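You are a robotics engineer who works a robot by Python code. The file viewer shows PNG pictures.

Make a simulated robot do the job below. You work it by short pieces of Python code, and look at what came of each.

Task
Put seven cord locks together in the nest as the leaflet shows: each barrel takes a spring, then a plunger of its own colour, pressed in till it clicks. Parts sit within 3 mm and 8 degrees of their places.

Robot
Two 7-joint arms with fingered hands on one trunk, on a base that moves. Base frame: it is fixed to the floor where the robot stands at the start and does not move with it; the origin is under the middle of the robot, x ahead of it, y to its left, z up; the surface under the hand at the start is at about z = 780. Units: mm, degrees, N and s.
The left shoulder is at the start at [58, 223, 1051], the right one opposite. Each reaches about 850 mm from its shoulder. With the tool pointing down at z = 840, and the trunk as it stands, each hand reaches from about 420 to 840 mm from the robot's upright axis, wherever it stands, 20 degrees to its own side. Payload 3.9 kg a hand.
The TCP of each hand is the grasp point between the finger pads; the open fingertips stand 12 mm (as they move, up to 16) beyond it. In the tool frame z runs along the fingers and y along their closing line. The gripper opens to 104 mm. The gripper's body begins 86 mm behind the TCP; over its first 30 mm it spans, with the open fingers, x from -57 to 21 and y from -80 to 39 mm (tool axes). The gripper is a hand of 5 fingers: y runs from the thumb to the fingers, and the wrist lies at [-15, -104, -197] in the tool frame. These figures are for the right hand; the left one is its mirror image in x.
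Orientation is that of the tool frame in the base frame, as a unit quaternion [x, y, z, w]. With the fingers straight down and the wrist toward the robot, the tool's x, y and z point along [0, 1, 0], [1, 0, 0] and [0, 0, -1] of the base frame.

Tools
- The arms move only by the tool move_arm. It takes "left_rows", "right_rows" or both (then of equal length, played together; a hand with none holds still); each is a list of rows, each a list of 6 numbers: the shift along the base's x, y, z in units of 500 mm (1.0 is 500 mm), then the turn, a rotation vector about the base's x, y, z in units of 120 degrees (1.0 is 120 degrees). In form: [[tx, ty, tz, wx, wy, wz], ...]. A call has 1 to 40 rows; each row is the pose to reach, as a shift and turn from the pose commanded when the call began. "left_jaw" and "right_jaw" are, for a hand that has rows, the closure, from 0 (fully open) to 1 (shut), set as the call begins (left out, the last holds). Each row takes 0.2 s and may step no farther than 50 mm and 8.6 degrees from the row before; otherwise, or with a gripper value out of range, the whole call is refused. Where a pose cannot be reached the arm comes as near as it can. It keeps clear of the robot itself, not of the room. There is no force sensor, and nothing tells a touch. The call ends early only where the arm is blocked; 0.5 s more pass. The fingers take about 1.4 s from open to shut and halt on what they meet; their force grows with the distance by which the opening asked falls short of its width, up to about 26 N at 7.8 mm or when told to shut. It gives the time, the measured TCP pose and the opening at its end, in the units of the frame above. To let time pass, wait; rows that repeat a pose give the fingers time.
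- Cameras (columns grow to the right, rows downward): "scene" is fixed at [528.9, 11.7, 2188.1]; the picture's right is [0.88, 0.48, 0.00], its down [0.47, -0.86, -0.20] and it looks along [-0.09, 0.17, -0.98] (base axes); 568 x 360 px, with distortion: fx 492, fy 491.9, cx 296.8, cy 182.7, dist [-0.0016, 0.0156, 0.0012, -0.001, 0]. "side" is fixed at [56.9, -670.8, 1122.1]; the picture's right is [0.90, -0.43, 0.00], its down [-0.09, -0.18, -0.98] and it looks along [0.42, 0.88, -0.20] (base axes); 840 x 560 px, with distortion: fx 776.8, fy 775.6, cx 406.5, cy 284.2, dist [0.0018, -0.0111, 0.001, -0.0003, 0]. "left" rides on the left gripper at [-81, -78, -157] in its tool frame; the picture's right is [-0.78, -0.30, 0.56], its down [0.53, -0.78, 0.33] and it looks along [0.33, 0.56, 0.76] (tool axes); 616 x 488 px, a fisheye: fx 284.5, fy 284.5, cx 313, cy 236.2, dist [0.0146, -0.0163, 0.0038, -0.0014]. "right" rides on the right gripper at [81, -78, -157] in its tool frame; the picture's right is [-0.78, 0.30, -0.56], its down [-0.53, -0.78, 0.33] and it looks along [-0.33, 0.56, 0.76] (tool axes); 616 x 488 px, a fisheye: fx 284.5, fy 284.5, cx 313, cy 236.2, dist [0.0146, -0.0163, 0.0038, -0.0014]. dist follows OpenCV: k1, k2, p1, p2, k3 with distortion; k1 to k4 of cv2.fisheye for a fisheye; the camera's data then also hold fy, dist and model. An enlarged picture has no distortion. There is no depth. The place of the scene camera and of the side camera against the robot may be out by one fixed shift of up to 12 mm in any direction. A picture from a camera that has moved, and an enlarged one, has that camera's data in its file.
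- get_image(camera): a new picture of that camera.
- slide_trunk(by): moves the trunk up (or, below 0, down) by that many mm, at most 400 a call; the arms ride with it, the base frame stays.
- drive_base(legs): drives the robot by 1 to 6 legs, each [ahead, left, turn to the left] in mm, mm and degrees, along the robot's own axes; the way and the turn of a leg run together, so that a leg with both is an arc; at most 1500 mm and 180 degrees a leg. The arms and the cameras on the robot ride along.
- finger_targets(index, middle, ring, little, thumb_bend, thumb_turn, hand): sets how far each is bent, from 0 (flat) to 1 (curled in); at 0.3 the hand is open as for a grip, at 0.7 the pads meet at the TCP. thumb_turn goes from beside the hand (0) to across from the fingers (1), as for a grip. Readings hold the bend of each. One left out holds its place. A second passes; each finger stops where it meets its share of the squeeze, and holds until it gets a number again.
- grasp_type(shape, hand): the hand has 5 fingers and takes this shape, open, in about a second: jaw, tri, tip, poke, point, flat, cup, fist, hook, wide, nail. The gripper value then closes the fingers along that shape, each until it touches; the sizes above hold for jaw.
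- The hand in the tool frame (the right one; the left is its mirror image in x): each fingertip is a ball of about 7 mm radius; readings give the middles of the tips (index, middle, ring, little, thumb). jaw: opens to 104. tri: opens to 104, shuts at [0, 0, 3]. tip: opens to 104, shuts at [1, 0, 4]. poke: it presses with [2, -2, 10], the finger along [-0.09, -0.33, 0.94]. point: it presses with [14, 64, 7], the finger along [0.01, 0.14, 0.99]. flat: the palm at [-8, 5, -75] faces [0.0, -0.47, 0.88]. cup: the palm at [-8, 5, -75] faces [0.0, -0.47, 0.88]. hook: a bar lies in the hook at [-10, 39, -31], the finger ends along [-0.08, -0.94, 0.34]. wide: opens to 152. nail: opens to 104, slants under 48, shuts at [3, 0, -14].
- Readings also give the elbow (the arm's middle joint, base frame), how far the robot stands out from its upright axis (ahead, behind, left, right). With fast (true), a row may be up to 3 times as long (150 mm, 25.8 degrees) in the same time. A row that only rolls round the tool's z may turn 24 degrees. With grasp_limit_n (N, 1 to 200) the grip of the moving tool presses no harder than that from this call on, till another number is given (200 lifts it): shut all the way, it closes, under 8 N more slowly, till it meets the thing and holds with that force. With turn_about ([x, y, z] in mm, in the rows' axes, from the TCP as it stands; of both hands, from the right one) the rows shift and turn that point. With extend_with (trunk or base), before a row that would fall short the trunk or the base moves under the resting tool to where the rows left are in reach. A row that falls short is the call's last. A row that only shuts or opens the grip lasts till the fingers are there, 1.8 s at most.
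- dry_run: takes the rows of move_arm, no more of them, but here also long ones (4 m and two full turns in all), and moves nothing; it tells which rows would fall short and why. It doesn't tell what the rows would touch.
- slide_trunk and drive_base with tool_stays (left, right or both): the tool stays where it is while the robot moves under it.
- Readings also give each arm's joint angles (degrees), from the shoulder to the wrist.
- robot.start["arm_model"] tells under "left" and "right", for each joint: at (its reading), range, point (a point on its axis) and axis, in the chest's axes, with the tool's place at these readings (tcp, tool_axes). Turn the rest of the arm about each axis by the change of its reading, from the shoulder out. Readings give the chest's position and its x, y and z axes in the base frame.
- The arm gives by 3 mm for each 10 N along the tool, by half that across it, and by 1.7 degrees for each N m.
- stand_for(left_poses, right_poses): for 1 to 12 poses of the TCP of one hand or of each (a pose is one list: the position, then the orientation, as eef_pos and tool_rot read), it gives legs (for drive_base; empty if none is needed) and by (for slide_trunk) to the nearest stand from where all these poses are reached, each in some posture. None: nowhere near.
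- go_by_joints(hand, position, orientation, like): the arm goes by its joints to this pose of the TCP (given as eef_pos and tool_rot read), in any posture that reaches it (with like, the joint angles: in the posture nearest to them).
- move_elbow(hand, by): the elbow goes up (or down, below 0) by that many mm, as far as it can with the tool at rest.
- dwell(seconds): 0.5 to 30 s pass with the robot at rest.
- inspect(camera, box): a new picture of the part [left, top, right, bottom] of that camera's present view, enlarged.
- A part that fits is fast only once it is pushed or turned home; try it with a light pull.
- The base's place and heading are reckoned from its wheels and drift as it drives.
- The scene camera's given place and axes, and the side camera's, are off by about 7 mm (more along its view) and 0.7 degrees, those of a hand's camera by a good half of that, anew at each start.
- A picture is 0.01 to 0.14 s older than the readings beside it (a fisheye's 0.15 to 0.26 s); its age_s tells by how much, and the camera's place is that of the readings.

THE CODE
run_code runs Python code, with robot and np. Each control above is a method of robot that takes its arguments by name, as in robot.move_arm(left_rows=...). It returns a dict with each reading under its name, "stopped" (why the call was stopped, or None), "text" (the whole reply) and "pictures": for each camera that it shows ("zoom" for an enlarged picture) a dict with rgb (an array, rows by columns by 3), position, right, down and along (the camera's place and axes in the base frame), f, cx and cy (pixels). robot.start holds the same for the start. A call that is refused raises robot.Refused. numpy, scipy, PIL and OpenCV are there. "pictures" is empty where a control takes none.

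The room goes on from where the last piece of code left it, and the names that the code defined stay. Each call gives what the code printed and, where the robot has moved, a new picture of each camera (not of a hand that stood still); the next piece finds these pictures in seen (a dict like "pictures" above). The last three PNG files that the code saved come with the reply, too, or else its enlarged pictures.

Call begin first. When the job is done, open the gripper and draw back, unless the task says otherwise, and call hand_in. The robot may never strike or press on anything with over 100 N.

Request:
begin()

```text
The code runs in /workdir/runs/start0.
clock: 0.0
left_eef_pos: [420.9, 436.0, 1068.0]
left_tool_rot: [0.707, 0.707, 0.0, 0.001]
left_width: 103.6
left_shape: jaw
left_bend: [0.3, 0.3, 0.3, 0.3, 0.3, 0.97]
left_fingertips: [[-6.1, 58.8, 3.4], [10.5, 58.7, 3.8], [28.1, 59.8, 1.0], [43.1, 56.9, -18.6], [-1.0, -59.2, 1.6]]
left_joint angles: [72.9, 70.7, -9.2, 107.4, 77.9, -112.1, 21.0]
left_elbow: [163.2, 529.9, 1019.6]
right_eef_pos: [435.0, 49.8, 1013.6]
right_tool_rot: [0.707, 0.707, -0.001, -0.001]
right_width: 103.9
right_shape: jaw
right_bend: [0.3, 0.3, 0.3, 0.3, 0.3, 0.97]
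right_fingertips: [[5.1, 58.1, 2.9], [-11.1, 58.8, 3.8], [-27.5, 58.3, 0.6], [-42.9, 57.0, -18.6], [0.5, -59.4, 2.1]]
right_joint angles: [113.8, 9.5, -73.5, 107.6, -108.6, 107.8, -88.1]
right_elbow: [372.4, -257.4, 1135.7]
trunk travel left (down, up): [-175.0, 216.0]
robot x, y, heading: [-4.8, 2.7, 0.2]
stands out: [510.0, 424.0, 606.0, 320.0]
chest position: [21.8, 1.1, 1056.7]
chest axes: [[0.9858, -0.0004, -0.168], [0.0, 1.0, -0.0021], [0.168, 0.0021, 0.9858]]
at 0 s; pictures: scene, right, left, side
```

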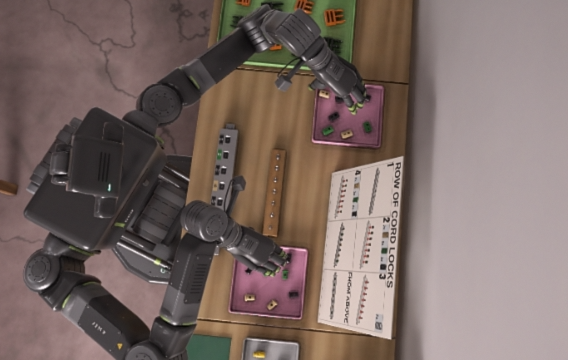

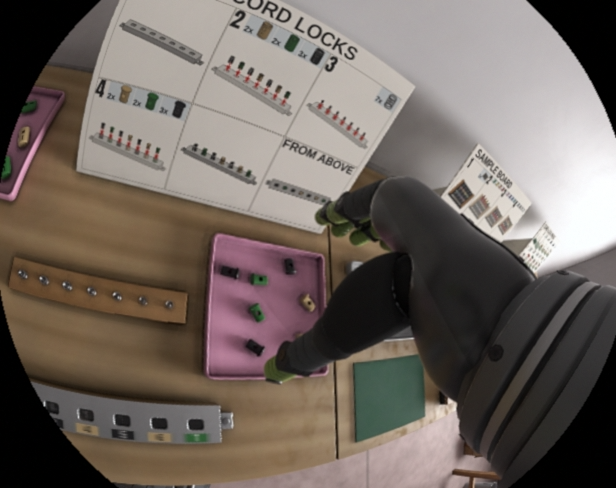

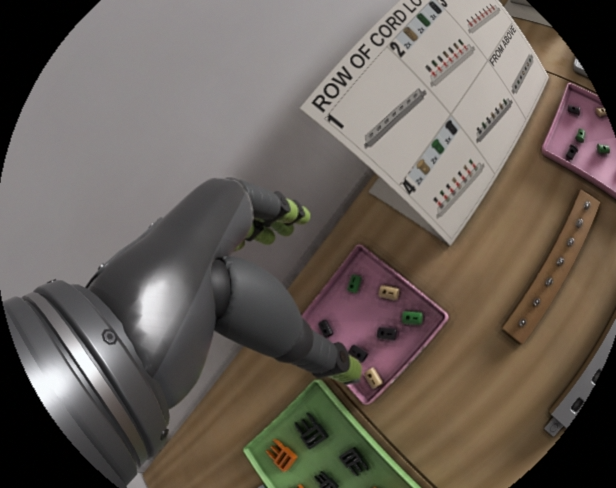

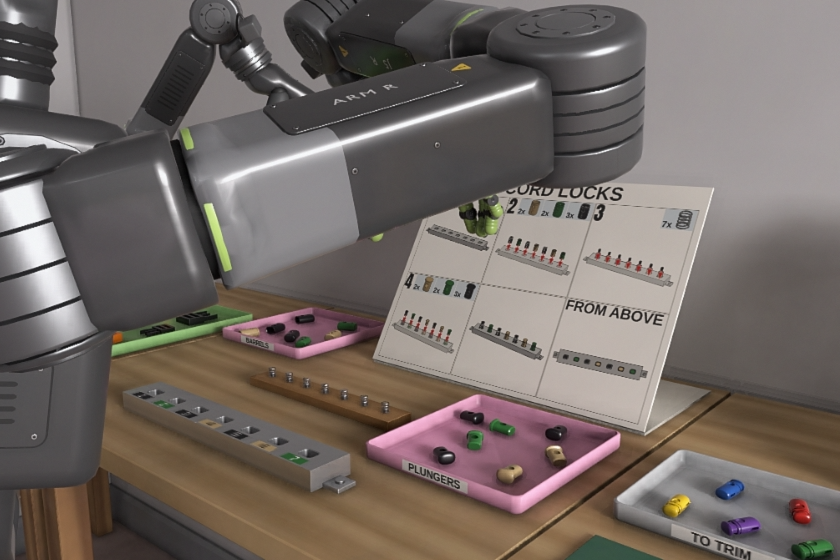

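```python
from PIL import Image
import cv2, json
def sv(p,name):
    Image.fromarray(p['rgb']).save(name)
print(robot.start.keys())
print({k:v for k,v in robot.start['pictures']['right'].items() if k!='rgb'})
r=robot.inspect(camera='side',box=[370,170,720,440]); sv(r['pictures']['zoom'],'a.png'); print(r['pictures']['zoom']['rgb'].shape, r['text'])
r=robot.inspect(camera='side',box=[110,350,430,510]); sv(r['pictures']['zoom'],'b.png')
r=robot.inspect(camera='side',box=[360,380,630,520]); sv(r['pictures']['zoom'],'c.png')
print(robot.start['arm_model'])
```

```text
dict_keys(['stopped', 'text', 'clock', 'left_eef_pos', 'left_tool_rot', 'left_width', 'left_shape', 'left_bend', 'left_fingertips', 'left_joint angles', 'left_elbow', 'right_eef_pos', 'right_tool_rot', 'right_width', 'right_shape', 'right_bend', 'right_fingertips', 'right_joint angles', 'right_elbow', 'trunk travel left (down, up)', 'robot x, y, heading', 'stands out', 'chest position', 'chest axes', 'pictures', 'arm_model'])
{'position': array([ 356.7,  132.3, 1169.8]), 'right': array([ 0.2984, -0.7752,  0.5568]), 'down': array([-0.7774, -0.5358, -0.3295]), 'along': array([ 0.5538, -0.3345, -0.7625]), 'f': 284.5, 'cx': 313.0, 'cy': 236.2, 'fy': 284.5, 'dist': array([ 0.0146, -0.0163,  0.0038, -0.0014]), 'model': 'fisheye', 'age_s': 0.183}
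(564, 840, 3) 2.09 times; it has an f, cx and cy of its own
{'left': {'at': [72.9, 70.65, -9.21, 107.37, 77.88, -112.14, 20.97], 'range': [[-66.0, 170.0], [-23.0, 147.0], [-147.0, 147.0], [2.0, 144.0], [-164.0, 164.0], [-115.0, 115.0], [-172.0, 172.0]], 'point': [[38.3, 151.3, 0.7], [38.2, 220.8, 0.9], [69.3, 313.6, -8.4], [150.6, 528.9, -12.2], [190.1, 514.3, 77.2], [255.7, 445.6, 259.5], [295.7, 445.7, 221.8]], 'axis': [[0.0004, -1.0, -0.0021], [0.2926, -0.0019, 0.9562], [-0.3165, -0.9438, 0.095], [0.8439, -0.3258, -0.4263], [-0.3191, 0.334, -0.8869], [-0.2445, -0.9332, -0.2635], [-0.7279, -0.0029, 0.6857]], 'slides': [False, False, False, False, False, False, False], 'tcp': [391.9, 431.3, 82.7], 'tool_axes': [[-0.0009, 1.0, 0.0032], [0.9857, 0.0003, 0.1687], [0.1687, 0.0033, -0.9857]]}, 'right': {'at': [113.75, 9.49, -73.51, 107.62, -108.63, 107.81, -88.1], 'range': [[-66.0, 170.0], [-23.0, 147.0], [-147.0, 147.0], [2.0, 144.0], [-164.0, 164.0], [-115.0, 115.0], [-172.0, 172.0]], 'point': [[38.4, -155.8, 0.1], [38.4, -225.3, 0.0], [127.1, -241.6, 39.1], [334.6, -260.6, 136.9], [328.2, -166.0, 164.9], [277.9, 29.5, 203.9], [317.9, 29.6, 166.2]], 'axis': [[0.0004, -1.0, -0.0021], [0.4042, 0.0021, -0.9147], [0.9022, -0.1654, 0.3983], [-0.4303, -0.282, 0.8575], [-0.245, 0.9508, 0.1898], [-0.6858, -0.0316, -0.7271], [0.7274, 0.0027, -0.6862]], 'slides': [False, False, False, False, False, False, False], 'tcp': [413.9, 45.1, 27.0], 'tool_axes': [[-0.0008, 1.0, 0.003], [0.9858, 0.0003, 0.168], [0.168, 0.0031, -0.9858]]}}
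at 0 s; pictures: a.png, b.png, c.png
```

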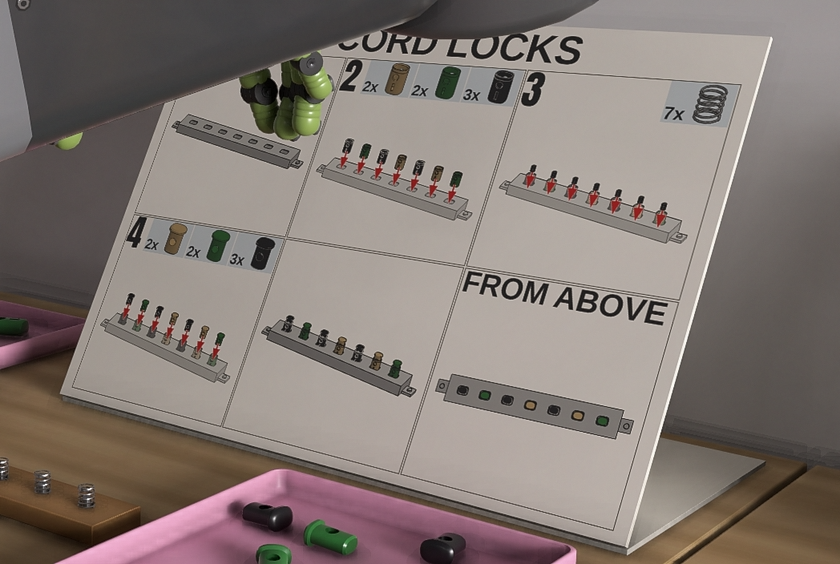

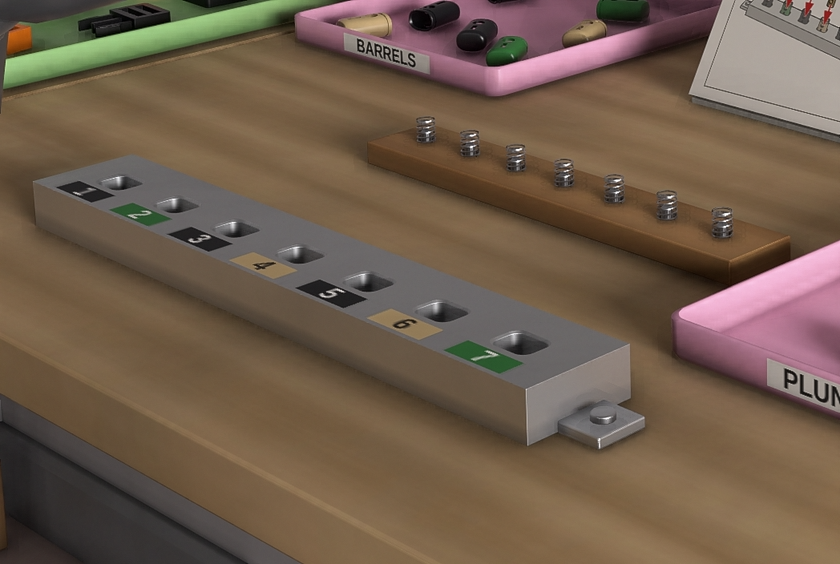

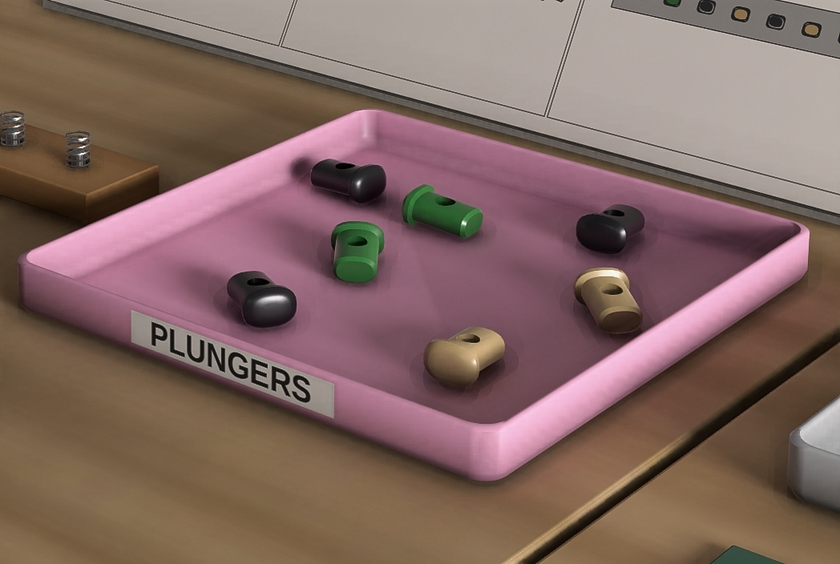

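```python
r=robot.inspect(camera='side',box=[485,195,605,285]); sv(r['pictures']['zoom'],'a.png')
r=robot.inspect(camera='side',box=[385,268,555,375]); sv(r['pictures']['zoom'],'b.png')
r=robot.inspect(camera='side',box=[545,195,705,395]); sv(r['pictures']['zoom'],'c.png')
print({k:v for k,v in r['pictures']['zoom'].items() if k!='rgb'})
```

```text
{'position': array([  56.9, -670.8, 1122.1]), 'right': array([ 0.9024, -0.4308,  0.    ]), 'down': array([-0.0869, -0.182 , -0.9795]), 'along': array([ 0.422 ,  0.8839, -0.2016]), 'f': 2187.3, 'cx': -195.5, 'cy': 251.8, 'age_s': 0.107}
at 0 s; pictures: a.png, b.png, c.png
```

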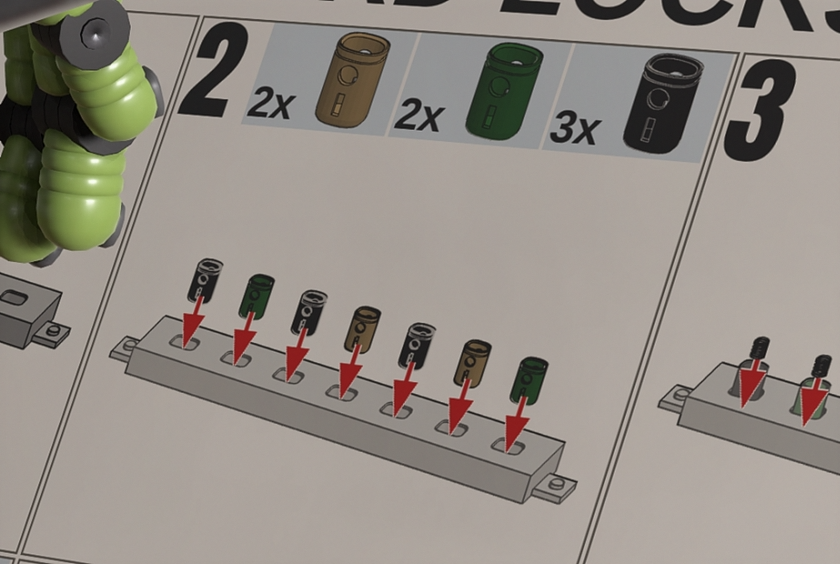

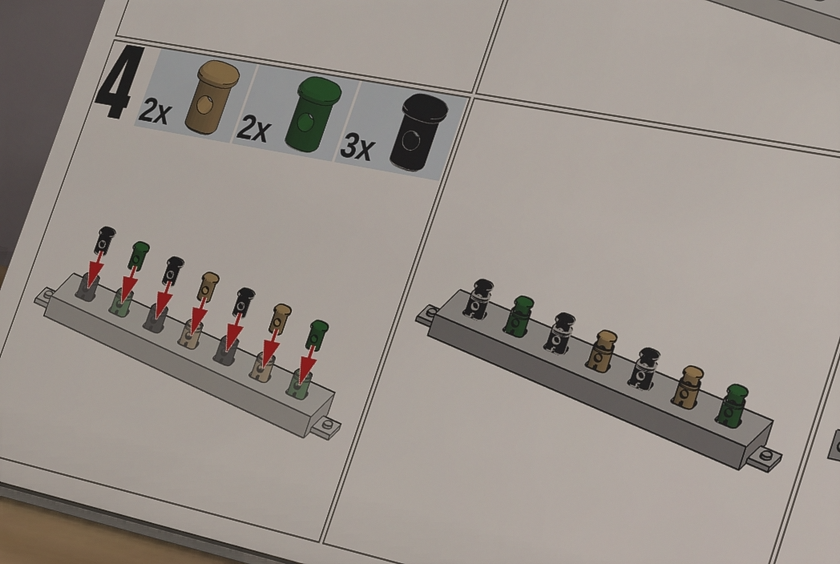

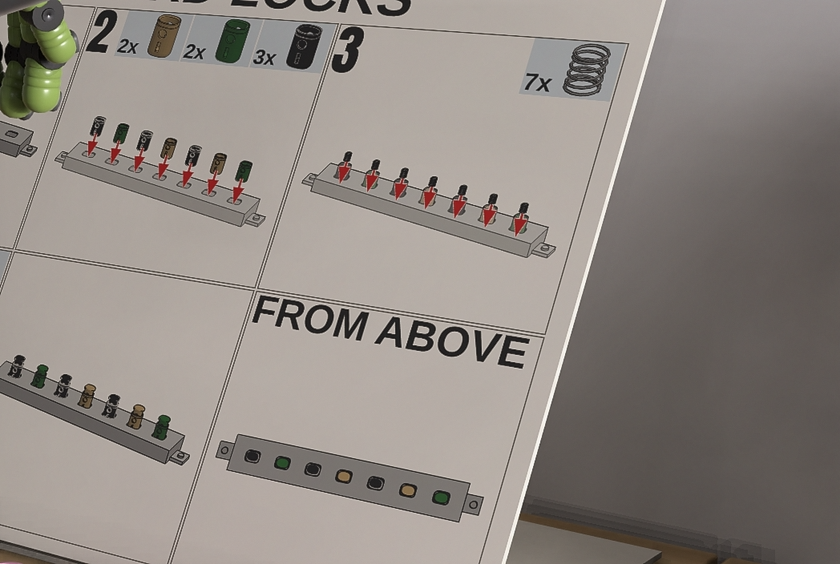

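```python
r=robot.inspect(camera='left',box=[300,240,460,400]); sv(r['pictures']['zoom'],'a.png')
r=robot.inspect(camera='right',box=[20,360,250,470]); sv(r['pictures']['zoom'],'b.png')
r=robot.inspect(camera='side',box=[220,295,390,365]); sv(r['pictures']['zoom'],'c.png')
```

```text
at 0 s; pictures: a.png, b.png, c.png
```

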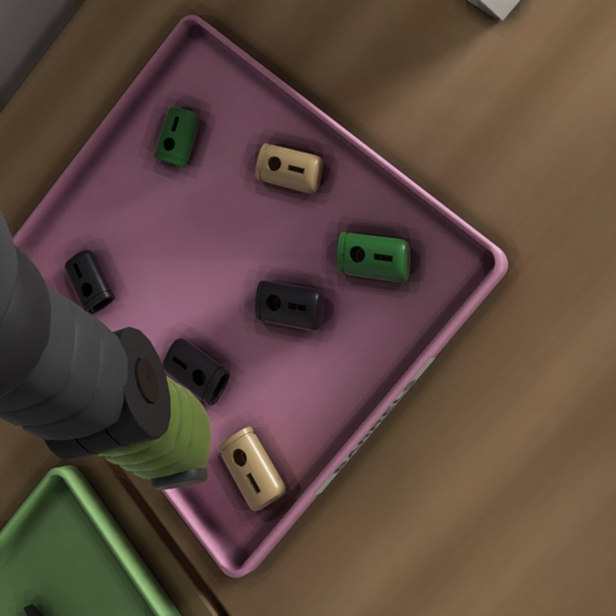

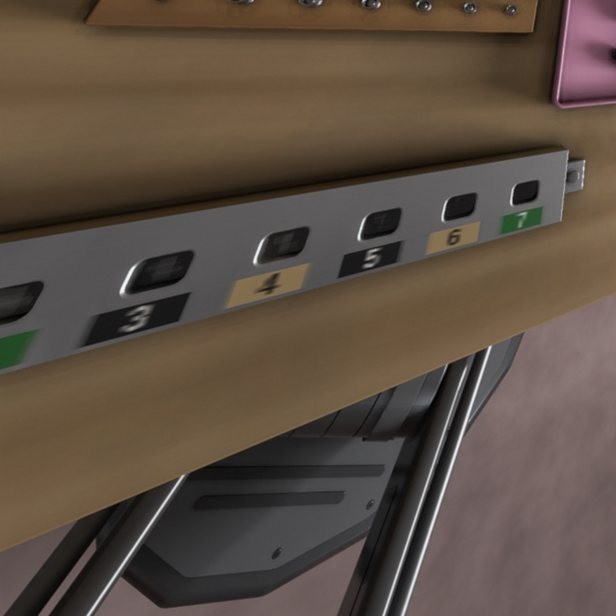

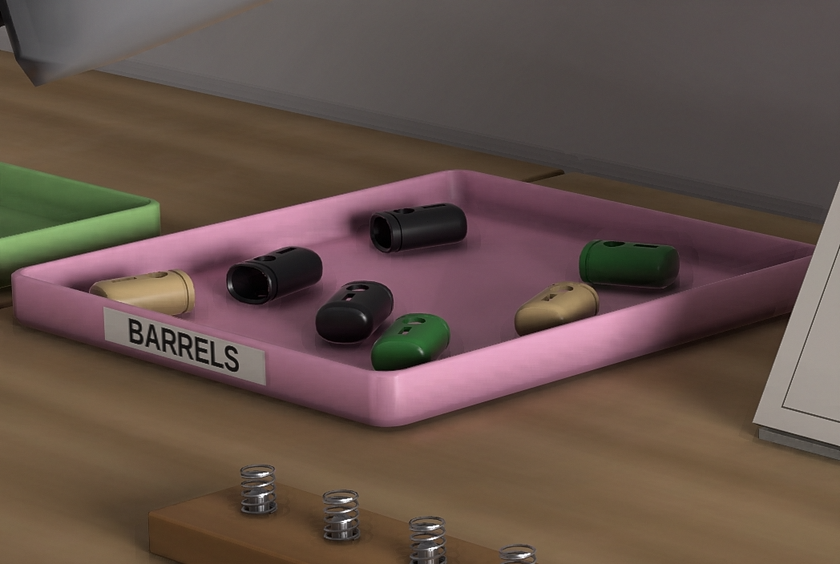

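```python
import time
from scipy.spatial.transform import Rotation as Rot
np.set_printoptions(precision=2,suppress=True,linewidth=160)
def camR(p): 
    M=np.array([p['right'],p['down'],p['along']]).T
    u,s,vt=np.linalg.svd(M); return u@vt
def ray_c(p,u,v):
    K=np.array([[p['f'],0,p['cx']],[0,p.get('fy',p['f']),p['cy']],[0,0,1.]])
    pt=np.array([[[u,v]]],float)
    if p.get('model')=='fisheye':
        x=cv2.fisheye.undistortPoints(pt,K,np.array(p['dist'],float))[0,0]
    elif 'dist' in p:
        x=cv2.undistortPoints(pt,K,np.array(p['dist'],float))[0,0]
    else: x=np.array([(u-p['cx'])/p['f'],(v-p['cy'])/p['f']])
    d=np.array([x[0],x[1],1.]); return d/np.linalg.norm(d)
def ray(p,u,v): return np.array(p['position'],float), camR(p)@ray_c(p,u,v)
def onz(p,u,v,z):
    o,d=ray(p,u,v); return o+d*(z-o[2])/d[2]
def proj_c(p,X):
    X=np.atleast_2d(X).astype(float)
    K=np.array([[p['f'],0,p['cx']],[0,p.get('fy',p['f']),p['cy']],[0,0,1.]])
    if p.get('model')=='fisheye':
        r=np.hypot(X[:,0],X[:,1]); th=np.arctan2(r,X[:,2]); k=p['dist']
        td=th*(1+k[0]*th**2+k[1]*th**4+k[2]*th**6+k[3]*th**8)
        return np.c_[K[0,0]*td*X[:,0]/r+K[0,2],K[1,1]*td*X[:,1]/r+K[1,2]]
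    d=np.array(p.get('dist',[0,0,0,0,0]),float)
    return cv2.projectPoints(X,np.zeros(3),np.zeros(3),K,d)[0][:,0]
def proj(p,X):
    X=np.atleast_2d(X).astype(float)
    return proj_c(p,(X-p['position'])@camR(p))
def tri(rays):
    A=np.zeros((3,3));b=np.zeros(3)
    for o,d in rays:
        P=np.eye(3)-np.outer(d,d);A+=P;b+=P@o
    X=np.linalg.solve(A,b)
    return X,[round(float(np.linalg.norm(np.cross(X-o,d))),2) for o,d in rays]
P0=robot.start['pictures']
zs=robot.inspect(camera='side',box=[110,350,430,510])['pictures']['zoom']
pk=[(121,183),(177,205),(236,229),(300,255),(368,282),(441,311),(520,343)]
rk={2:(51,408),3:(86,415),4:(122,420),5:(159,423),6:(196,424)}
for i in range(2,7):
    print(i+1,tri([ray(zs,*pk[i]),ray(P0['right'],*rk[i])]))
sp=[(426,128),(470,142),(516,157),(565,173),(615,188),(667,205),(722,223)]
rs=[(23,274),(44,280),(67,286),(92,291),(117,297),(143,301),(169,305)]
ls=[(522,323),(536,303),(549,282),(561,261),(571,242),(580,223),(587,206)]
for i in range(7):
    print('s',i+1,tri([ray(zs,*sp[i]),ray(P0['right'],*rs[i]),ray(P0['left'],*ls[i])]))
zc=robot.inspect(camera='scene',box=[190,60,430,340])['pictures']['zoom']; sv(zc,'a.png')
```

```text
3 (array([210.46, 200.53, 796.99]), [2.61, 2.61])
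4 (array([229.38, 156.65, 797.31]), [3.07, 3.07])
5 (array([247.88, 113.84, 797.87]), [3.12, 3.12])
6 (array([266.26,  70.86, 798.55]), [3.14, 3.14])
7 (array([284.59,  27.4 , 799.14]), [3.17, 3.17])
s 1 (array([332.35, 304.49, 798.89]), [8.62, 3.58, 7.16])
s 2 (array([345.24, 273.25, 799.36]), [8.0, 3.49, 6.95])
s 3 (array([358.46, 241.39, 799.88]), [7.92, 3.43, 7.43])
s 4 (array([372.17, 209.17, 800.39]), [8.07, 3.91, 7.72])
s 5 (array([384.72, 178.14, 800.81]), [7.15, 3.24, 7.45])
s 6 (array([398.02, 146.98, 801.08]), [7.29, 3.57, 7.58])
s 7 (array([411.26, 116.52, 800.28]), [6.62, 2.89, 6.8])
at 0 s; pictures: a.png
```

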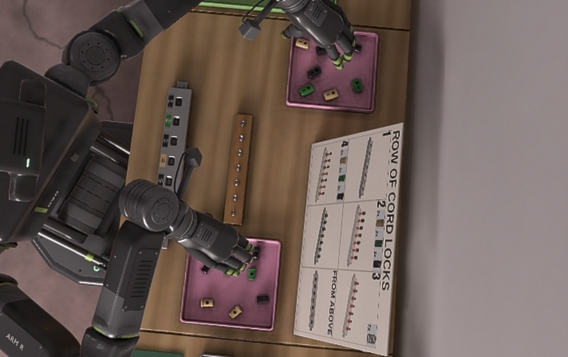

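```python
for nm,px,z in [('plung tray',(268,283),780),('barrel tray',(348,116),780),('stool',(15,190),450),('stool0',(15,190),0),('table edge1',(190,160),780),('table edge2',(175,300),780),('leaflet bl',(332,172),780),('leaflet br',(319,322),780),('leaflet tl',(403,156),980),('leaflet tr',(392,338),980)]:
    print(nm,onz(P0['scene'],*px,z))
r=robot.grasp_type(shape='tip',hand='right'); print(r['text'])
r=robot.grasp_type(shape='nail',hand='left'); print(r['text'])
r=robot.inspect(camera='side',box=[340,120,560,280]); sv(r['pictures']['zoom'],'a.png')
```

```text
plung tray [459.82 -30.18 780.  ]
barrel tray [432.67 513.31 780.  ]
stool [-512.85 -184.01  450.  ]
stool0 [-782.57 -234.67    0.  ]
table edge1 [ 85.33 171.02 780.  ]
table edge2 [ 254.62 -193.44  780.  ]
leaflet bl [470.12 337.66 780.  ]
leaflet br [634.93 -55.44 780.  ]
leaflet tl [617.55 413.8  980.  ]
leaflet tr [788.13   3.7  980.  ]
clock: 0.9
left_eef_pos: [420.7, 436.1, 1068.0]
left_tool_rot: [0.707, 0.707, -0.001, 0.0]
left_width: 103.6
left_shape: jaw
left_bend: [0.3, 0.3, 0.3, 0.3, 0.3, 0.97]
left_fingertips: [[-6.1, 58.8, 3.4], [10.5, 58.7, 3.8], [28.1, 59.8, 1.0], [43.1, 56.9, -18.6], [-1.0, -59.2, 1.6]]
left_joint angles: [72.9, 70.7, -9.2, 107.3, 77.9, -112.2, 21.0]
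left_elbow: [163.2, 529.9, 1019.6]
right_eef_pos: [434.9, 49.6, 1013.5]
right_tool_rot: [0.707, 0.707, -0.001, -0.001]
right_width: 103.1
right_shape: tip
right_bend: [0.31, 0.9, 0.92, 0.92, 0.3, 0.97]
right_fingertips: [[1.2, 57.6, 2.3], [-9.4, -3.7, -42.9], [-25.1, -7.5, -48.9], [-36.8, -7.8, -57.2], [0.5, -59.4, 2.1]]
right_joint angles: [113.8, 9.5, -73.5, 107.6, -108.6, 107.8, -88.1]
right_elbow: [372.4, -257.4, 1135.7]
trunk travel left (down, up): [-175.0, 216.0]
robot x, y, heading: [-4.8, 2.7, 0.2]
stands out: [501.0, 424.0, 606.0, 320.0]
chest position: [21.7, 1.1, 1056.7]
chest axes: [[0.9858, -0.0004, -0.168], [0.0, 1.0, -0.0021], [0.168, 0.0021, 0.9858]]
clock: 1.8
left_eef_pos: [420.7, 436.0, 1068.0]
left_tool_rot: [0.707, 0.707, -0.001, 0.0]
left_width: 103.0
left_shape: nail
left_bend: [0.31, 0.9, 0.92, 0.92, 0.3, 0.97]
left_fingertips: [[-1.1, 58.6, 2.9], [8.7, -3.5, -42.9], [24.3, -7.1, -49.8], [37.3, -8.4, -56.1], [-1.0, -59.2, 1.6]]
left_joint angles: [72.9, 70.7, -9.2, 107.3, 77.9, -112.2, 21.0]
left_elbow: [163.2, 529.9, 1019.6]
right_eef_pos: [434.8, 49.7, 1013.4]
right_tool_rot: [0.707, 0.707, -0.001, -0.001]
right_width: 104.0
right_shape: tip
right_bend: [0.3, 0.93, 0.95, 0.96, 0.3, 0.97]
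right_fingertips: [[0.8, 58.7, 1.8], [-9.3, -3.7, -45.7], [-24.6, -6.8, -55.3], [-37.2, -9.0, -61.9], [0.7, -60.8, 2.1]]
right_joint angles: [113.8, 9.5, -73.5, 107.6, -108.6, 107.8, -88.1]
right_elbow: [372.4, -257.4, 1135.7]
trunk travel left (down, up): [-175.0, 216.0]
robot x, y, heading: [-4.8, 2.7, 0.2]
stands out: [501.0, 424.0, 606.0, 320.0]
chest position: [21.7, 1.1, 1056.7]
chest axes: [[0.9858, -0.0004, -0.168], [0.0, 1.0, -0.0021], [0.168, 0.0021, 0.9858]]
at 2 s; pictures: scene, side, a.png
```

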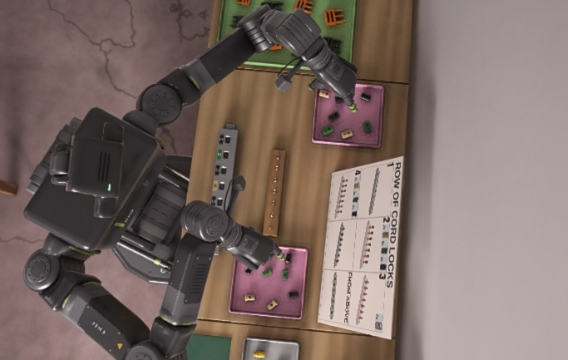

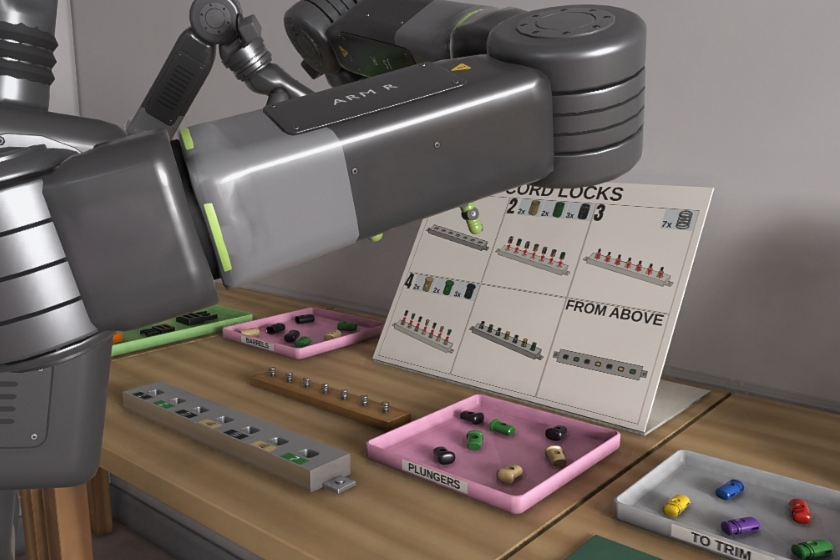

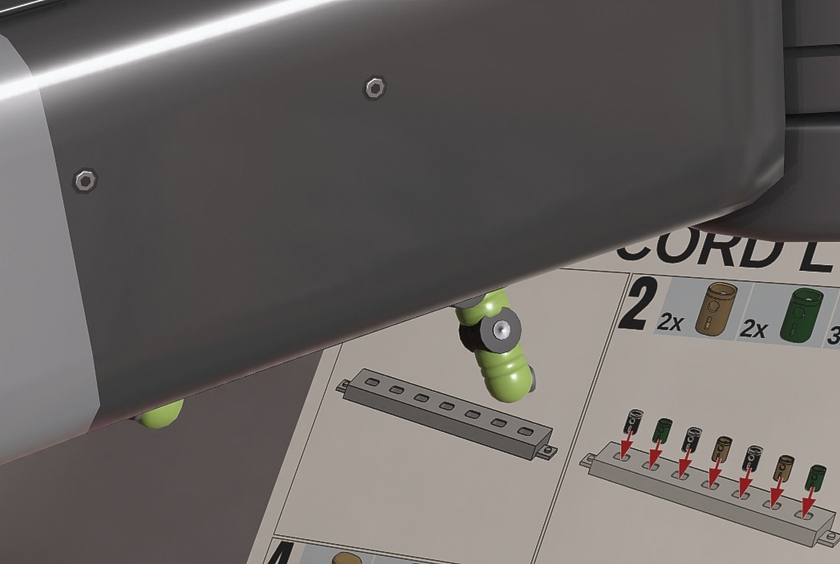

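```python
AM=robot.start['arm_model']
def rotm(a,t):
    x,y,z=a;c,s=np.cos(t),np.sin(t);C=1-c
    return np.array([[c+x*x*C,x*y*C-z*s,x*z*C+y*s],[y*x*C+z*s,c+y*y*C,y*z*C-x*s],[z*x*C-y*s,z*y*C+x*s,c+z*z*C]])
def orth(M):
    u,s,vt=np.linalg.svd(M); return u@vt
MD={}
for h in ('left','right'):
    m=AM[h]; ax=np.array(m['axis']); ax/=np.linalg.norm(ax,axis=1)[:,None]
    MD[h]=dict(at=np.array(m['at']),pt=np.array(m['point']),ax=ax,tcp=np.array(m['tcp']),R=orth(np.array(m['tool_axes']).T),rng=np.array(m['range']))
def fk(h,q,full=False):
    m=MD[h];R=np.eye(3);t=np.zeros(3);pts=[];axs=[]
    for i in range(7):
        pts.append(R@m['pt'][i]+t);axs.append(R@m['ax'][i])
        Ri=rotm(m['ax'][i],np.radians(q[i]-m['at'][i]))
        t=t+R@(m['pt'][i]-Ri@m['pt'][i]);R=R@Ri
    p=R@m['tcp']+t;Rt=R@m['R']
    return (p,Rt,np.array(pts),np.array(axs)) if full else (p,Rt)
S0=robot.start
Cp=np.array(S0['chest position']);CR=orth(np.array(S0['chest axes']).T)
for h in ('left','right'):
    p,R,pts,axs=fk(h,S0[h+'_joint angles'],True)
    print(h,CR@p+Cp,Rot.from_matrix(CR@R).as_quat()); print(pts@CR.T+Cp)
    print('in tool',(pts-p)@R, axs@R)
r=robot.inspect(camera='scene',box=[0,100,240,340]); sv(r['pictures']['zoom'],'a.png')
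r=robot.inspect(camera='right',box=[340,380,520,488]); sv(r['pictures']['zoom'],'b.png')
print(ray(P0['right'],470,478), onz(P0['right'],470,478,450))
```

```text
left [ 421.93  432.48 1071.67] [0.71 0.71 0.   0.  ]
[[  59.68  152.39 1050.64]
 [  59.61  221.89 1050.7 ]
 [  88.64  314.68 1036.15]
 [ 167.98  530.02 1018.38]
 [ 221.92  515.55 1099.91]
 [ 317.19  447.13 1268.72]
 [ 350.32  447.16 1224.87]]
in tool [[-279.83 -362.51   20.12]
 [-210.33 -362.51   20.14]
 [-117.57 -333.44   34.85]
 [  97.67 -253.96   53.02]
 [  83.27 -199.9   -28.44]
 [  14.99 -104.42 -197.19]
 [  14.93  -71.35 -153.29]] [[-1.   -0.   -0.  ]
 [ 0.    0.45 -0.89]
 [-0.94 -0.3  -0.15]
 [-0.33  0.76  0.56]
 [ 0.33 -0.46  0.82]
 [-0.93 -0.29  0.22]
 [-0.   -0.6  -0.8 ]]
right [ 434.4    46.08 1014.05] [ 0.71  0.71  0.   -0.  ]
[[  59.67 -154.71 1050.68]
 [  59.65 -224.21 1050.73]
 [ 153.63 -240.48 1074.48]
 [ 374.56 -259.4  1136.27]
 [ 372.97 -164.75 1164.78]
 [ 329.99   30.86 1211.28]
 [ 363.1    30.87 1167.41]]
in tool [[-200.73 -374.74  -37.  ]
 [-270.23 -374.76  -37.14]
 [-286.47 -280.77  -60.89]
 [-305.32  -59.83 -122.64]
 [-210.63  -61.4  -151.02]
 [ -14.96 -104.35 -197.28]
 [ -15.    -71.25 -153.4 ]] [[-1.   -0.   -0.  ]
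 [-0.    0.25  0.97]
 [-0.16  0.96 -0.24]
 [-0.28 -0.28 -0.92]
 [ 0.95 -0.21 -0.23]
 [-0.03 -0.8   0.6 ]
 [ 0.    0.6   0.8 ]]
(array([ 356.7,  132.3, 1169.8]), array([-0.12, -0.92, -0.38])) [  125.8  -1599.98   450.  ]
at 2 s; pictures: a.png, b.png
```

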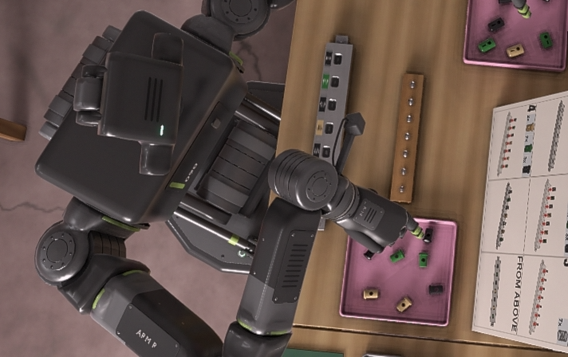

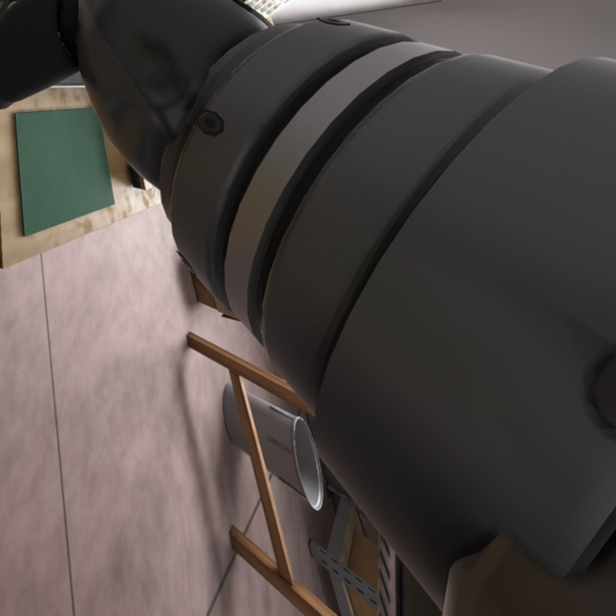

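```python
def ik(h,pd,Rd,q0,it=120,ns=True):
    m=MD[h];q=np.array(q0,float);lo,hi=m['rng'].T;mid=(lo+hi)/2;half=(hi-lo)/2
    for k in range(it):
        p,R,pts,axs=fk(h,q,True)
        e=np.r_[(pd-p)/300,cv2.Rodrigues(Rd@R.T)[0].ravel()]
        J=np.r_[np.cross(axs,p-pts).T/300,axs.T]
        Jp=J.T@np.linalg.inv(J@J.T+1e-3*np.eye(6))
        n=np.linalg.norm(e); dq=Jp@(e*min(1,0.4/max(n,1e-9)))
        if ns and k<it-15:
            z=(q-mid)/half; g=-z**7*0.3
            dq+=(np.eye(7)-Jp@J)@g
        q=np.clip(q+np.degrees(dq),lo,hi)
    p,R=fk(h,q)
    err=np.linalg.norm(pd-p)+np.degrees(np.linalg.norm(cv2.Rodrigues(Rd@R.T)[0]))*3
    return q,err,np.min(np.minimum(q-lo,hi-q))
Rdown=np.array([[0,1,0],[1,0,0],[0,0,-1.]])
def Rz(a): return rotm([0,0,1],np.radians(a))
def Ry(a): return rotm([0,1,0],np.radians(a))
def Rx(a): return rotm([1,0,0],np.radians(a))
def toolR(h,yaw,tilt,pitch=0):
    # yaw: heading of tool y; tilt>0: index (camera) side down
    s=1 if h=='right' else -1
    return Rz(yaw)@Rdown@Rx(pitch)@Ry(-s*tilt)
print(toolR('right',90,60))
SEED={'right':[[114,10,-73,108,-108,108,-88],[40,40,-30,90,0,0,0],[40,40,-30,90,-90,60,-60],[40,40,-30,90,90,-60,90],[40,40,-30,90,-90,-60,60],[40,40,-30,90,90,60,-90]],
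      'left':[[73,70,-9,107,78,-112,21],[40,40,30,90,0,0,0],[40,40,30,90,90,-60,60],[40,40,30,90,-90,60,-90],[40,40,-30,90,90,60,-60],[40,40,-30,90,-90,-60,90]]}
def best(h,p,R,dz=0):
    pc=CR.T@(np.array(p,float)-Cp-[0,0,dz]);Rc=CR.T@R;b=None
    for s in SEED[h]:
        q,err,mg=ik(h,pc,Rc,s,60)
        if err<2 and (b is None or mg>b[1]): b=(q,mg)
    return b
t=time.time()
for dz in (0,120):
  for tilt in (-35,0,30,60):
    print('dz',dz,'tilt',tilt)
    for x in (280,360,440,520):
        row=[]
        for y in (140,0,-140):
            b=best('right',[x,y,815],toolR('right',90,tilt),dz)
            row.append('   -' if b is None else '%3.0f %s'%(b[1],np.round(b[0]).astype(int)))
        print(x,*row)
print(time.time()-t)
```

```text
[[-0.5   0.    0.87]
 [ 0.    1.   -0.  ]
 [-0.87  0.   -0.5 ]]
dz 0 tilt -35
280  32 [ 74   9 -76  99 100 -67   2]  30 [ 64  31 -63 114 103 -77  -4]  25 [ 57  54 -55 119 115 -83 -21]
360  29 [ 77   6 -74  81 107 -73 -12]  39 [ 76  29 -73  96 114 -76 -18]  33 [ 77  49 -75 100 124 -82 -32]
440  22 [ 81  -1 -72  56 112 -81 -26]  31 [ 79  21 -72  74 117 -84 -29]  25 [ 81  39 -75  79 124 -90 -40]
520    -  22 [ 86   8 -75  41 120 -93 -45]  16 [ 87  25 -78  48 125 -99 -53]
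dz 0 tilt 0
280  25 [ 79   8 -81 119  64 -69  19]   7 [ 77  36 -77 137  72 -66   9]   1 [ 77  70 -75 143  93 -57 -22]
360  33 [ 82  10 -79 106  73 -65   3]  22 [ 83  36 -79 122  83 -61  -6]  17 [ 60  57 -52 127  94 -72 -30]
440  32 [ 86   9 -80  90  84 -62 -13]  39 [ 73  29 -63 105  84 -73 -22]  35 [ 66  49 -53 109  95 -77 -38]
520  27 [ 96   4 -92  69 107 -54 -32]  49 [ 96  26 -91  85 109 -56 -39]  50 [ 93  45 -86  89 114 -64 -53]
dz 0 tilt 30
280  13 [ 84   0 -94 131  31 -84  30]    -    -
360  22 [ 79   8 -86 122  35 -75  13]   4 [ 70  35 -76 140  40 -71   1]    -
440  33 [ 77  10 -79 109  42 -67  -2]  18 [ 77  36 -78 126  50 -60  -9]  14 [ 83  65 -83 130  69 -43 -30]
520  32 [ 82   9 -80  94  52 -57 -14]  35 [ 85  34 -83 109  61 -49 -20]  31 [ 78  56 -74 113  79 -47 -45]
dz 0 tilt 60
280  12 [ 11  -3 -78 132 -34 -77 -45]    -    -
360  17 [ 35   2 -75 127 -16 -79 -30]    -    -
440  26 [ 51   7 -74 118  -4 -71 -22]   9 [ 49  34 -69 135   5 -62 -21]   3 [ 47  68 -64 141  11 -35 -16]
520  32 [ 61   9 -74 105   6 -59 -19]  23 [ 61  35 -73 121  13 -50 -19]  18 [ 66  62 -77 126  21 -28 -19]
dz 120 tilt -35
280  32 [ 62   9 -80  89  94 -63 -11]  40 [ 49  29 -65 104  93 -75 -19]  36 [ 46  50 -59 108 104 -78 -35]
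360  28 [ 76   5 -92  70 118 -59 -29]  44 [ 66  26 -78  87 109 -71 -31]  39 [ 66  45 -78  91 117 -76 -44]
440  17 [ 74  -6 -79  41 113 -75 -42]  38 [ 72  17 -79  63 116 -77 -43]  31 [ 73  34 -80  68 121 -84 -53]
520    -   7 [ 79  -7 -73   9 112 -94 -67]  18 [ 77  15 -77  29 117 -97 -68]
dz 120 tilt 0
280  32 [ 57  10 -82 112  47 -67   5]  15 [ 57  37 -81 129  55 -60  -3]  10 [ 61  66 -85 134  74 -45 -28]
360  33 [ 65  10 -82  99  61 -59  -6]  29 [ 68  35 -84 115  70 -53 -14]  25 [ 50  56 -62 119  83 -59 -40]
440  31 [ 73   8 -83  83  75 -54 -20]  46 [ 62  29 -69  98  77 -62 -31]  42 [ 48  44 -49 102  84 -72 -49]
520  25 [ 83   2 -93  61 101 -48 -40]  47 [ 83  24 -92  78 103 -49 -46]  57 [ 77  41 -83  82 106 -58 -61]
dz 120 tilt 30
280  22 [ 46   8 -89 122   6 -77   2]   4 [ 32  35 -75 140   8 -68 -12]    -
360  31 [ 54  10 -84 113  17 -67  -2]  14 [ 47  36 -76 130  22 -60 -11]   9 [ 51  67 -80 135  34 -35 -20]
440  33 [ 59  10 -80 101  27 -58 -11]  27 [ 60  35 -81 117  35 -49 -14]  23 [ 68  60 -89 121  51 -30 -29]
520  31 [ 68   8 -82  86  40 -47 -18]  43 [ 72  32 -87 101  49 -39 -22]  39 [ 77  53 -94 105  71 -27 -45]
dz 120 tilt 60
280  26 [  4   7 -75 118 -41 -53 -32]   9 [ -4  32 -62 135 -35 -43 -32]   3 [-27  56 -33 141 -38 -20 -14]
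360  31 [ 23   8 -76 113 -28 -56 -24]  14 [ 14  32 -63 130 -21 -45 -28]   9 [ -1  58 -44 135 -19 -24 -18]
440  32 [ 36   9 -75 105 -18 -51 -20]  23 [ 30  33 -66 121 -11 -42 -24]  19 [ 24  58 -57 125  -8 -23 -16]
520  32 [ 48   9 -75  93  -9 -44 -17]  36 [ 44  32 -71 108  -2 -36 -20]  32 [ 45  55 -71 112  -1 -18 -13]
24.240193843841553
at 2 s; pictures: none, as the robot has not moved
```

```python
ST={'r':robot.dwell(seconds=0.5)}
def meas(h,r=None):
    r=r or ST['r']; return np.array(r[h+'_eef_pos'],float),Rot.from_quat(r[h+'_tool_rot']).as_matrix()
CMD={h:meas(h) for h in ('left','right')}
def sync(h=None):
    for k in ([h] if h else ['left','right']): CMD[k]=meas(k)
def mkrows(h,way,step=40,astep=7):
    p0,R0=CMD[h];pa,Ra=p0,R0;rows=[]
    for p,R in way:
        p=pa if p is None else np.array(p,float);R=Ra if R is None else R
        rv=Rot.from_matrix(R@Ra.T).as_rotvec()
        n=max(1,int(np.ceil(max(np.linalg.norm(p-pa)/step,np.degrees(np.linalg.norm(rv))/astep)-1e-6)))
        for i in range(1,n+1):
            pi=pa+(p-pa)*i/n;Ri=Rot.from_rotvec(rv*i/n).as_matrix()@Ra
            rows.append((pi,Ri))
        pa,Ra=p,R
    return rows
def rel(h,poses):
    p0,R0=CMD[h]
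    return [[float(v) for v in np.r_[(p-p0)/500,np.degrees(Rot.from_matrix(R@R0.T).as_rotvec())/120]] for p,R in poses]
def path(h,way,step=40,astep=7,jaw=None,hold=0,**kw):
    poses=mkrows(h,way,step,astep);poses+= [poses[-1]]*hold
    while poses:
        ch,poses=poses[:24],poses[24:]
        a={h+'_rows':rel(h,ch)}
        if jaw is not None: a[h+'_jaw']=float(jaw)
        r=robot.move_arm(**a,**kw);ST['r']=r;CMD[h]=ch[-1]
        if r['stopped']:
            print('STOPPED',r['stopped']);sync(h);raise RuntimeError('stopped: '+str(r['stopped']))
    return r
def mv(h,p=None,R=None,**kw): return path(h,[(p,R)],**kw)
def dry(h,way):
    r=robot.dry_run(**{h+'_rows':rel(h,[(CMD[h][0] if p is None else np.array(p,float),CMD[h][1] if R is None else R) for p,R in way])}); return r['text']
def err(h):
    p,R=meas(h);pc,Rc=CMD[h]
    return p-pc,np.degrees(Rot.from_matrix(R@Rc.T).as_rotvec())
print(dry('left',[([300,560,1120],toolR('left',30,0)),([60,680,1120],toolR('left',80,0)),([0,700,1150],toolR('left',110,0,-20))]))
print(toolR('left',110,0,-20))
```

```text
every row is in reach
left fingertips at the last pose, as now bent (base frame): [[-18.0, 751.0, 1171.0], [-2.0, 678.0, 1196.0], [-15.0, 666.0, 1202.0], [-24.0, 660.0, 1207.0], [19.0, 646.0, 1130.0]]
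[[-0.94 -0.32 -0.12]
 [-0.34  0.88  0.32]
 [ 0.    0.34 -0.94]]
at 2 s; pictures: scene, side
```

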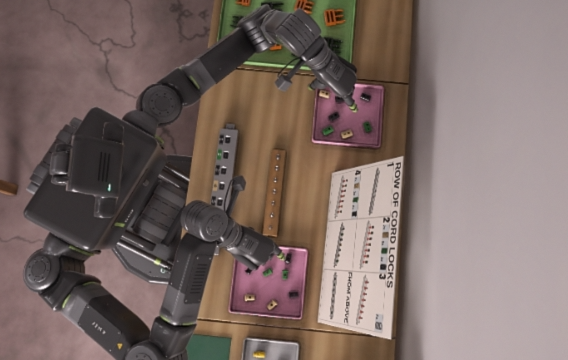

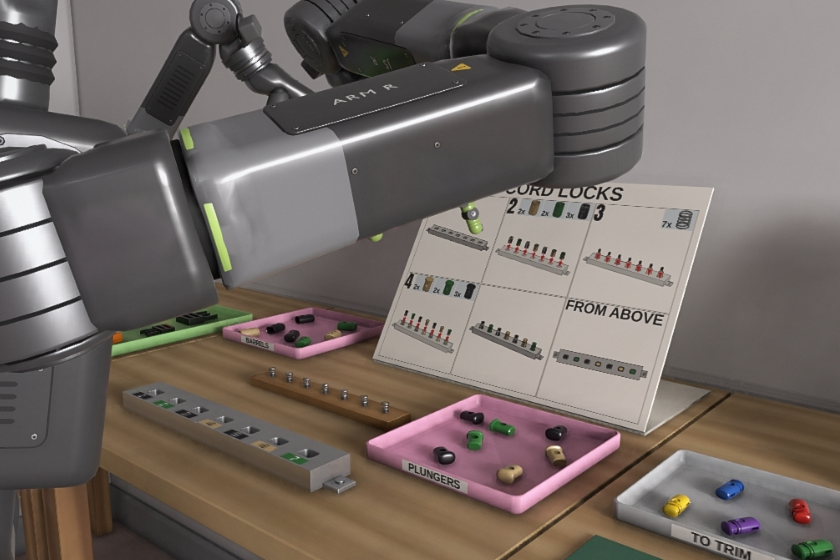

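```python
way=[([300,560,1120],toolR('left',30,0)),([60,680,1120],toolR('left',80,10)),([-60,680,1130],toolR('left',120,25))]
t=dry('left',way);print(t)
if 'every row' in t:
    r=path('left',way,step=45,astep=8);print(r['text'],r['pictures'].keys(),err('left'))
```

```text
every row is in reach
left fingertips at the last pose, as now bent (base frame): [[-89.0, 729.0, 1131.0], [-48.0, 682.0, 1179.0], [-56.0, 673.0, 1193.0], [-62.0, 668.0, 1203.0], [-31.0, 626.0, 1131.0]]
clock: 7.0
left_eef_pos: [-60.2, 678.7, 1131.4]
left_tool_rot: [-0.251, 0.944, -0.056, -0.208]
left_width: 104.0
left_shape: nail
left_bend: [0.3, 0.93, 0.95, 0.96, 0.3, 0.97]
left_fingertips: [[-0.9, 57.7, 2.5], [9.5, -4.5, -46.9], [25.4, -7.5, -54.6], [36.1, -9.6, -61.7], [0.1, -59.7, 1.8]]
left_joint angles: [64.3, 145.9, -47.8, 88.5, 73.1, -115.5, 51.6]
left_elbow: [-150.8, 419.3, 1214.3]
right_eef_pos: [431.8, 49.3, 1013.1]
right_tool_rot: [0.707, 0.707, -0.001, -0.001]
right_width: 104.0
right_shape: tip
right_bend: [0.3, 0.93, 0.95, 0.96, 0.3, 0.97]
right_fingertips: [[0.8, 58.7, 1.8], [-9.3, -3.7, -45.7], [-24.6, -6.8, -55.3], [-37.2, -9.0, -61.9], [0.7, -60.8, 2.1]]
right_joint angles: [113.8, 9.5, -73.5, 107.5, -108.5, 107.9, -88.2]
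right_elbow: [372.4, -257.4, 1135.7]
left joints allow a turn about the tool's z of: [110.0, -10.0]
trunk travel left (down, up): [-175.0, 216.0]
robot x, y, heading: [-4.8, 2.7, 0.2]
stands out: [500.0, 425.0, 739.0, 320.0]
chest position: [17.9, 1.8, 1055.6]
chest axes: [[0.9859, -0.0004, -0.1671], [0.0, 1.0, -0.0022], [0.1671, 0.0022, 0.9859]] dict_keys([]) (array([-0.2, -1.3,  1.4]), array([-0.  , -0.15, -0.2 ]))
at 7 s; pictures: scene, left, side
```

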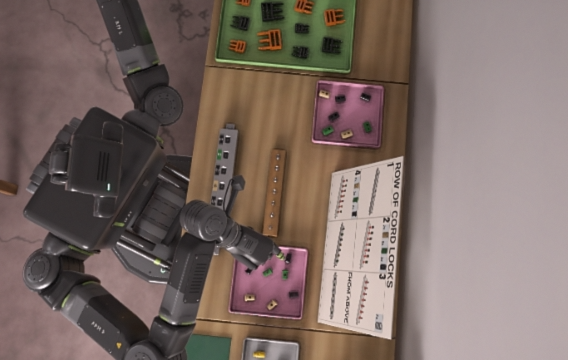

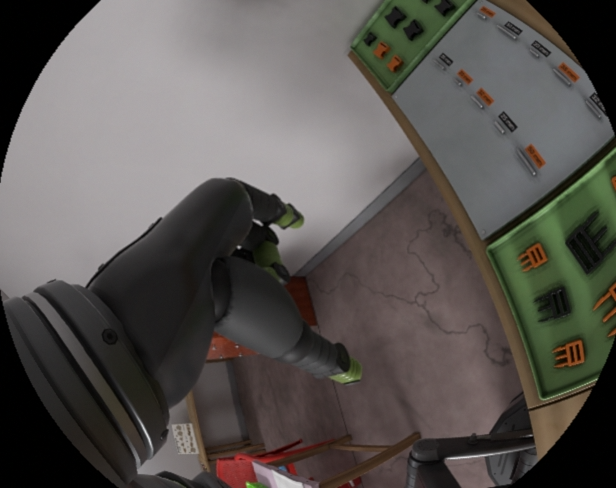

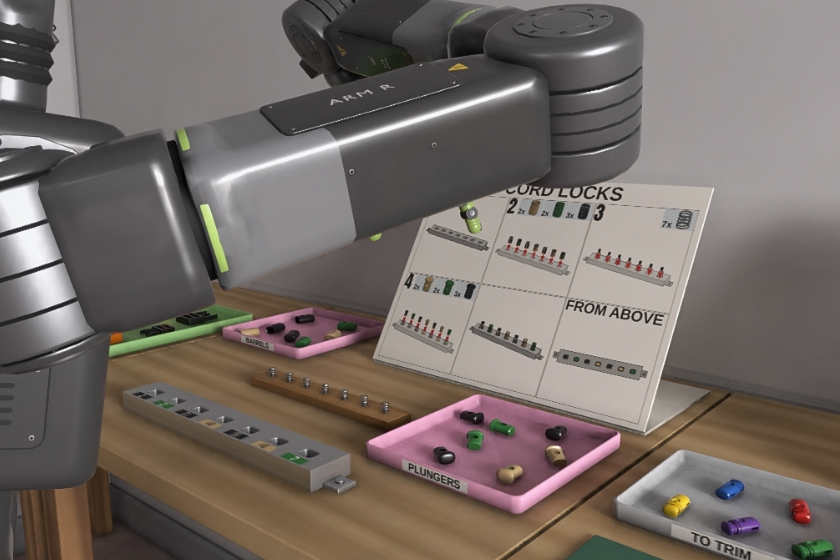

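```python
pL=seen['left']
for px in [(419,436),(350,438),(325,486),(413,450),(415,440)]:
    print(px,onz(pL,*px,0),ray(pL,*px))
r=robot.inspect(camera='left',box=[200,380,480,488]); sv(r['pictures']['zoom'],'a.png')
```

```text
(419, 436) [-744.92 -204.9     0.  ] (array([ 100.3,  681.7, 1240.3]), array([-0.48, -0.51, -0.71]))
(350, 438) [-1330.53  -452.07     0.  ] (array([ 100.3,  681.7, 1240.3]), array([-0.65, -0.51, -0.56]))
(325, 486) [-1642.95 -1145.26     0.  ] (array([ 100.3,  681.7, 1240.3]), array([-0.62, -0.65, -0.44]))
(413, 450) [-776.24 -317.05    0.  ] (array([ 100.3,  681.7, 1240.3]), array([-0.48, -0.55, -0.68]))
(415, 440) [-769.69 -241.6     0.  ] (array([ 100.3,  681.7, 1240.3]), array([-0.49, -0.52, -0.7 ]))
at 7 s; pictures: a.png
```

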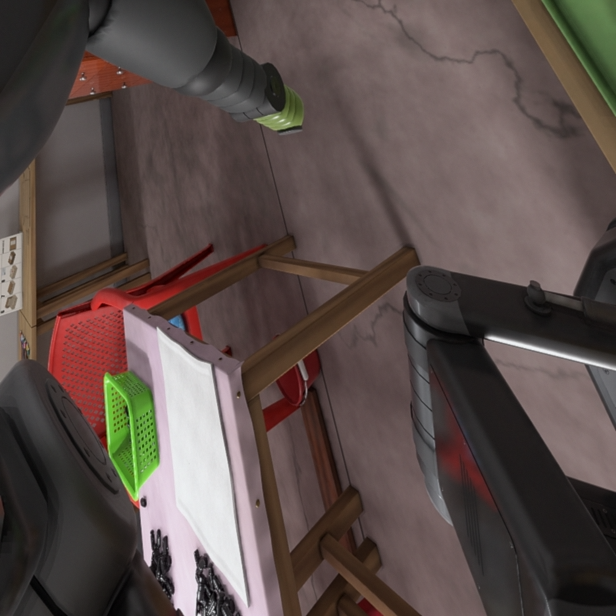

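```python
z=r['pictures']['zoom']
foot=onz(z,413,252,0);print('foot',foot,'foot2',onz(z,293,240,0),'foot3',onz(z,357,492,0))
for zz in (700,750,800,850): print(zz,'corner',onz(z,241,364,zz),'edge',onz(z,270,612,zz),'far',onz(z,128,306,zz))
for zz in (400,500,600): print(zz,'knee',onz(z,408,285,zz),onz(z,425,500,zz))
print(robot.stand_for(right_poses=[list(np.r_[[229,157,815],Rot.from_matrix(toolR('right',113,60)).as_quat()])]))
```

```text
foot [-750.2  -192.72    0.  ] foot2 [-1322.59  -434.6      0.  ] foot3 [-1048.33 -1066.73     0.  ]
700 corner [-702.15 -124.21  700.  ] edge [-626.16 -451.3   700.  ] far [-1386.97  -422.48   700.  ]
750 corner [-627.89  -49.63  750.  ] edge [-558.93 -346.45  750.  ] far [-1249.33  -320.29   750.  ]
800 corner [-553.63   24.95  800.  ] edge [-491.71 -241.6   800.  ] far [-1111.7   -218.11   800.  ]
850 corner [-479.37   99.53  850.  ] edge [-424.48 -136.75  850.  ] far [-974.07 -115.93  850.  ]
400 knee [-495.21   16.75  400.  ] [-498.69 -360.22  400.  ]
500 knee [-424.34   95.88  500.  ] [-427.41 -236.22  500.  ]
600 knee [-353.48  175.01  600.  ] [-356.13 -112.23  600.  ]
{'stopped': None, 'text': 'legs: []\nby: 100.0', 'legs': [], 'by': 100.0, 'pictures': {}}
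at 7 s; pictures: scene, side
```

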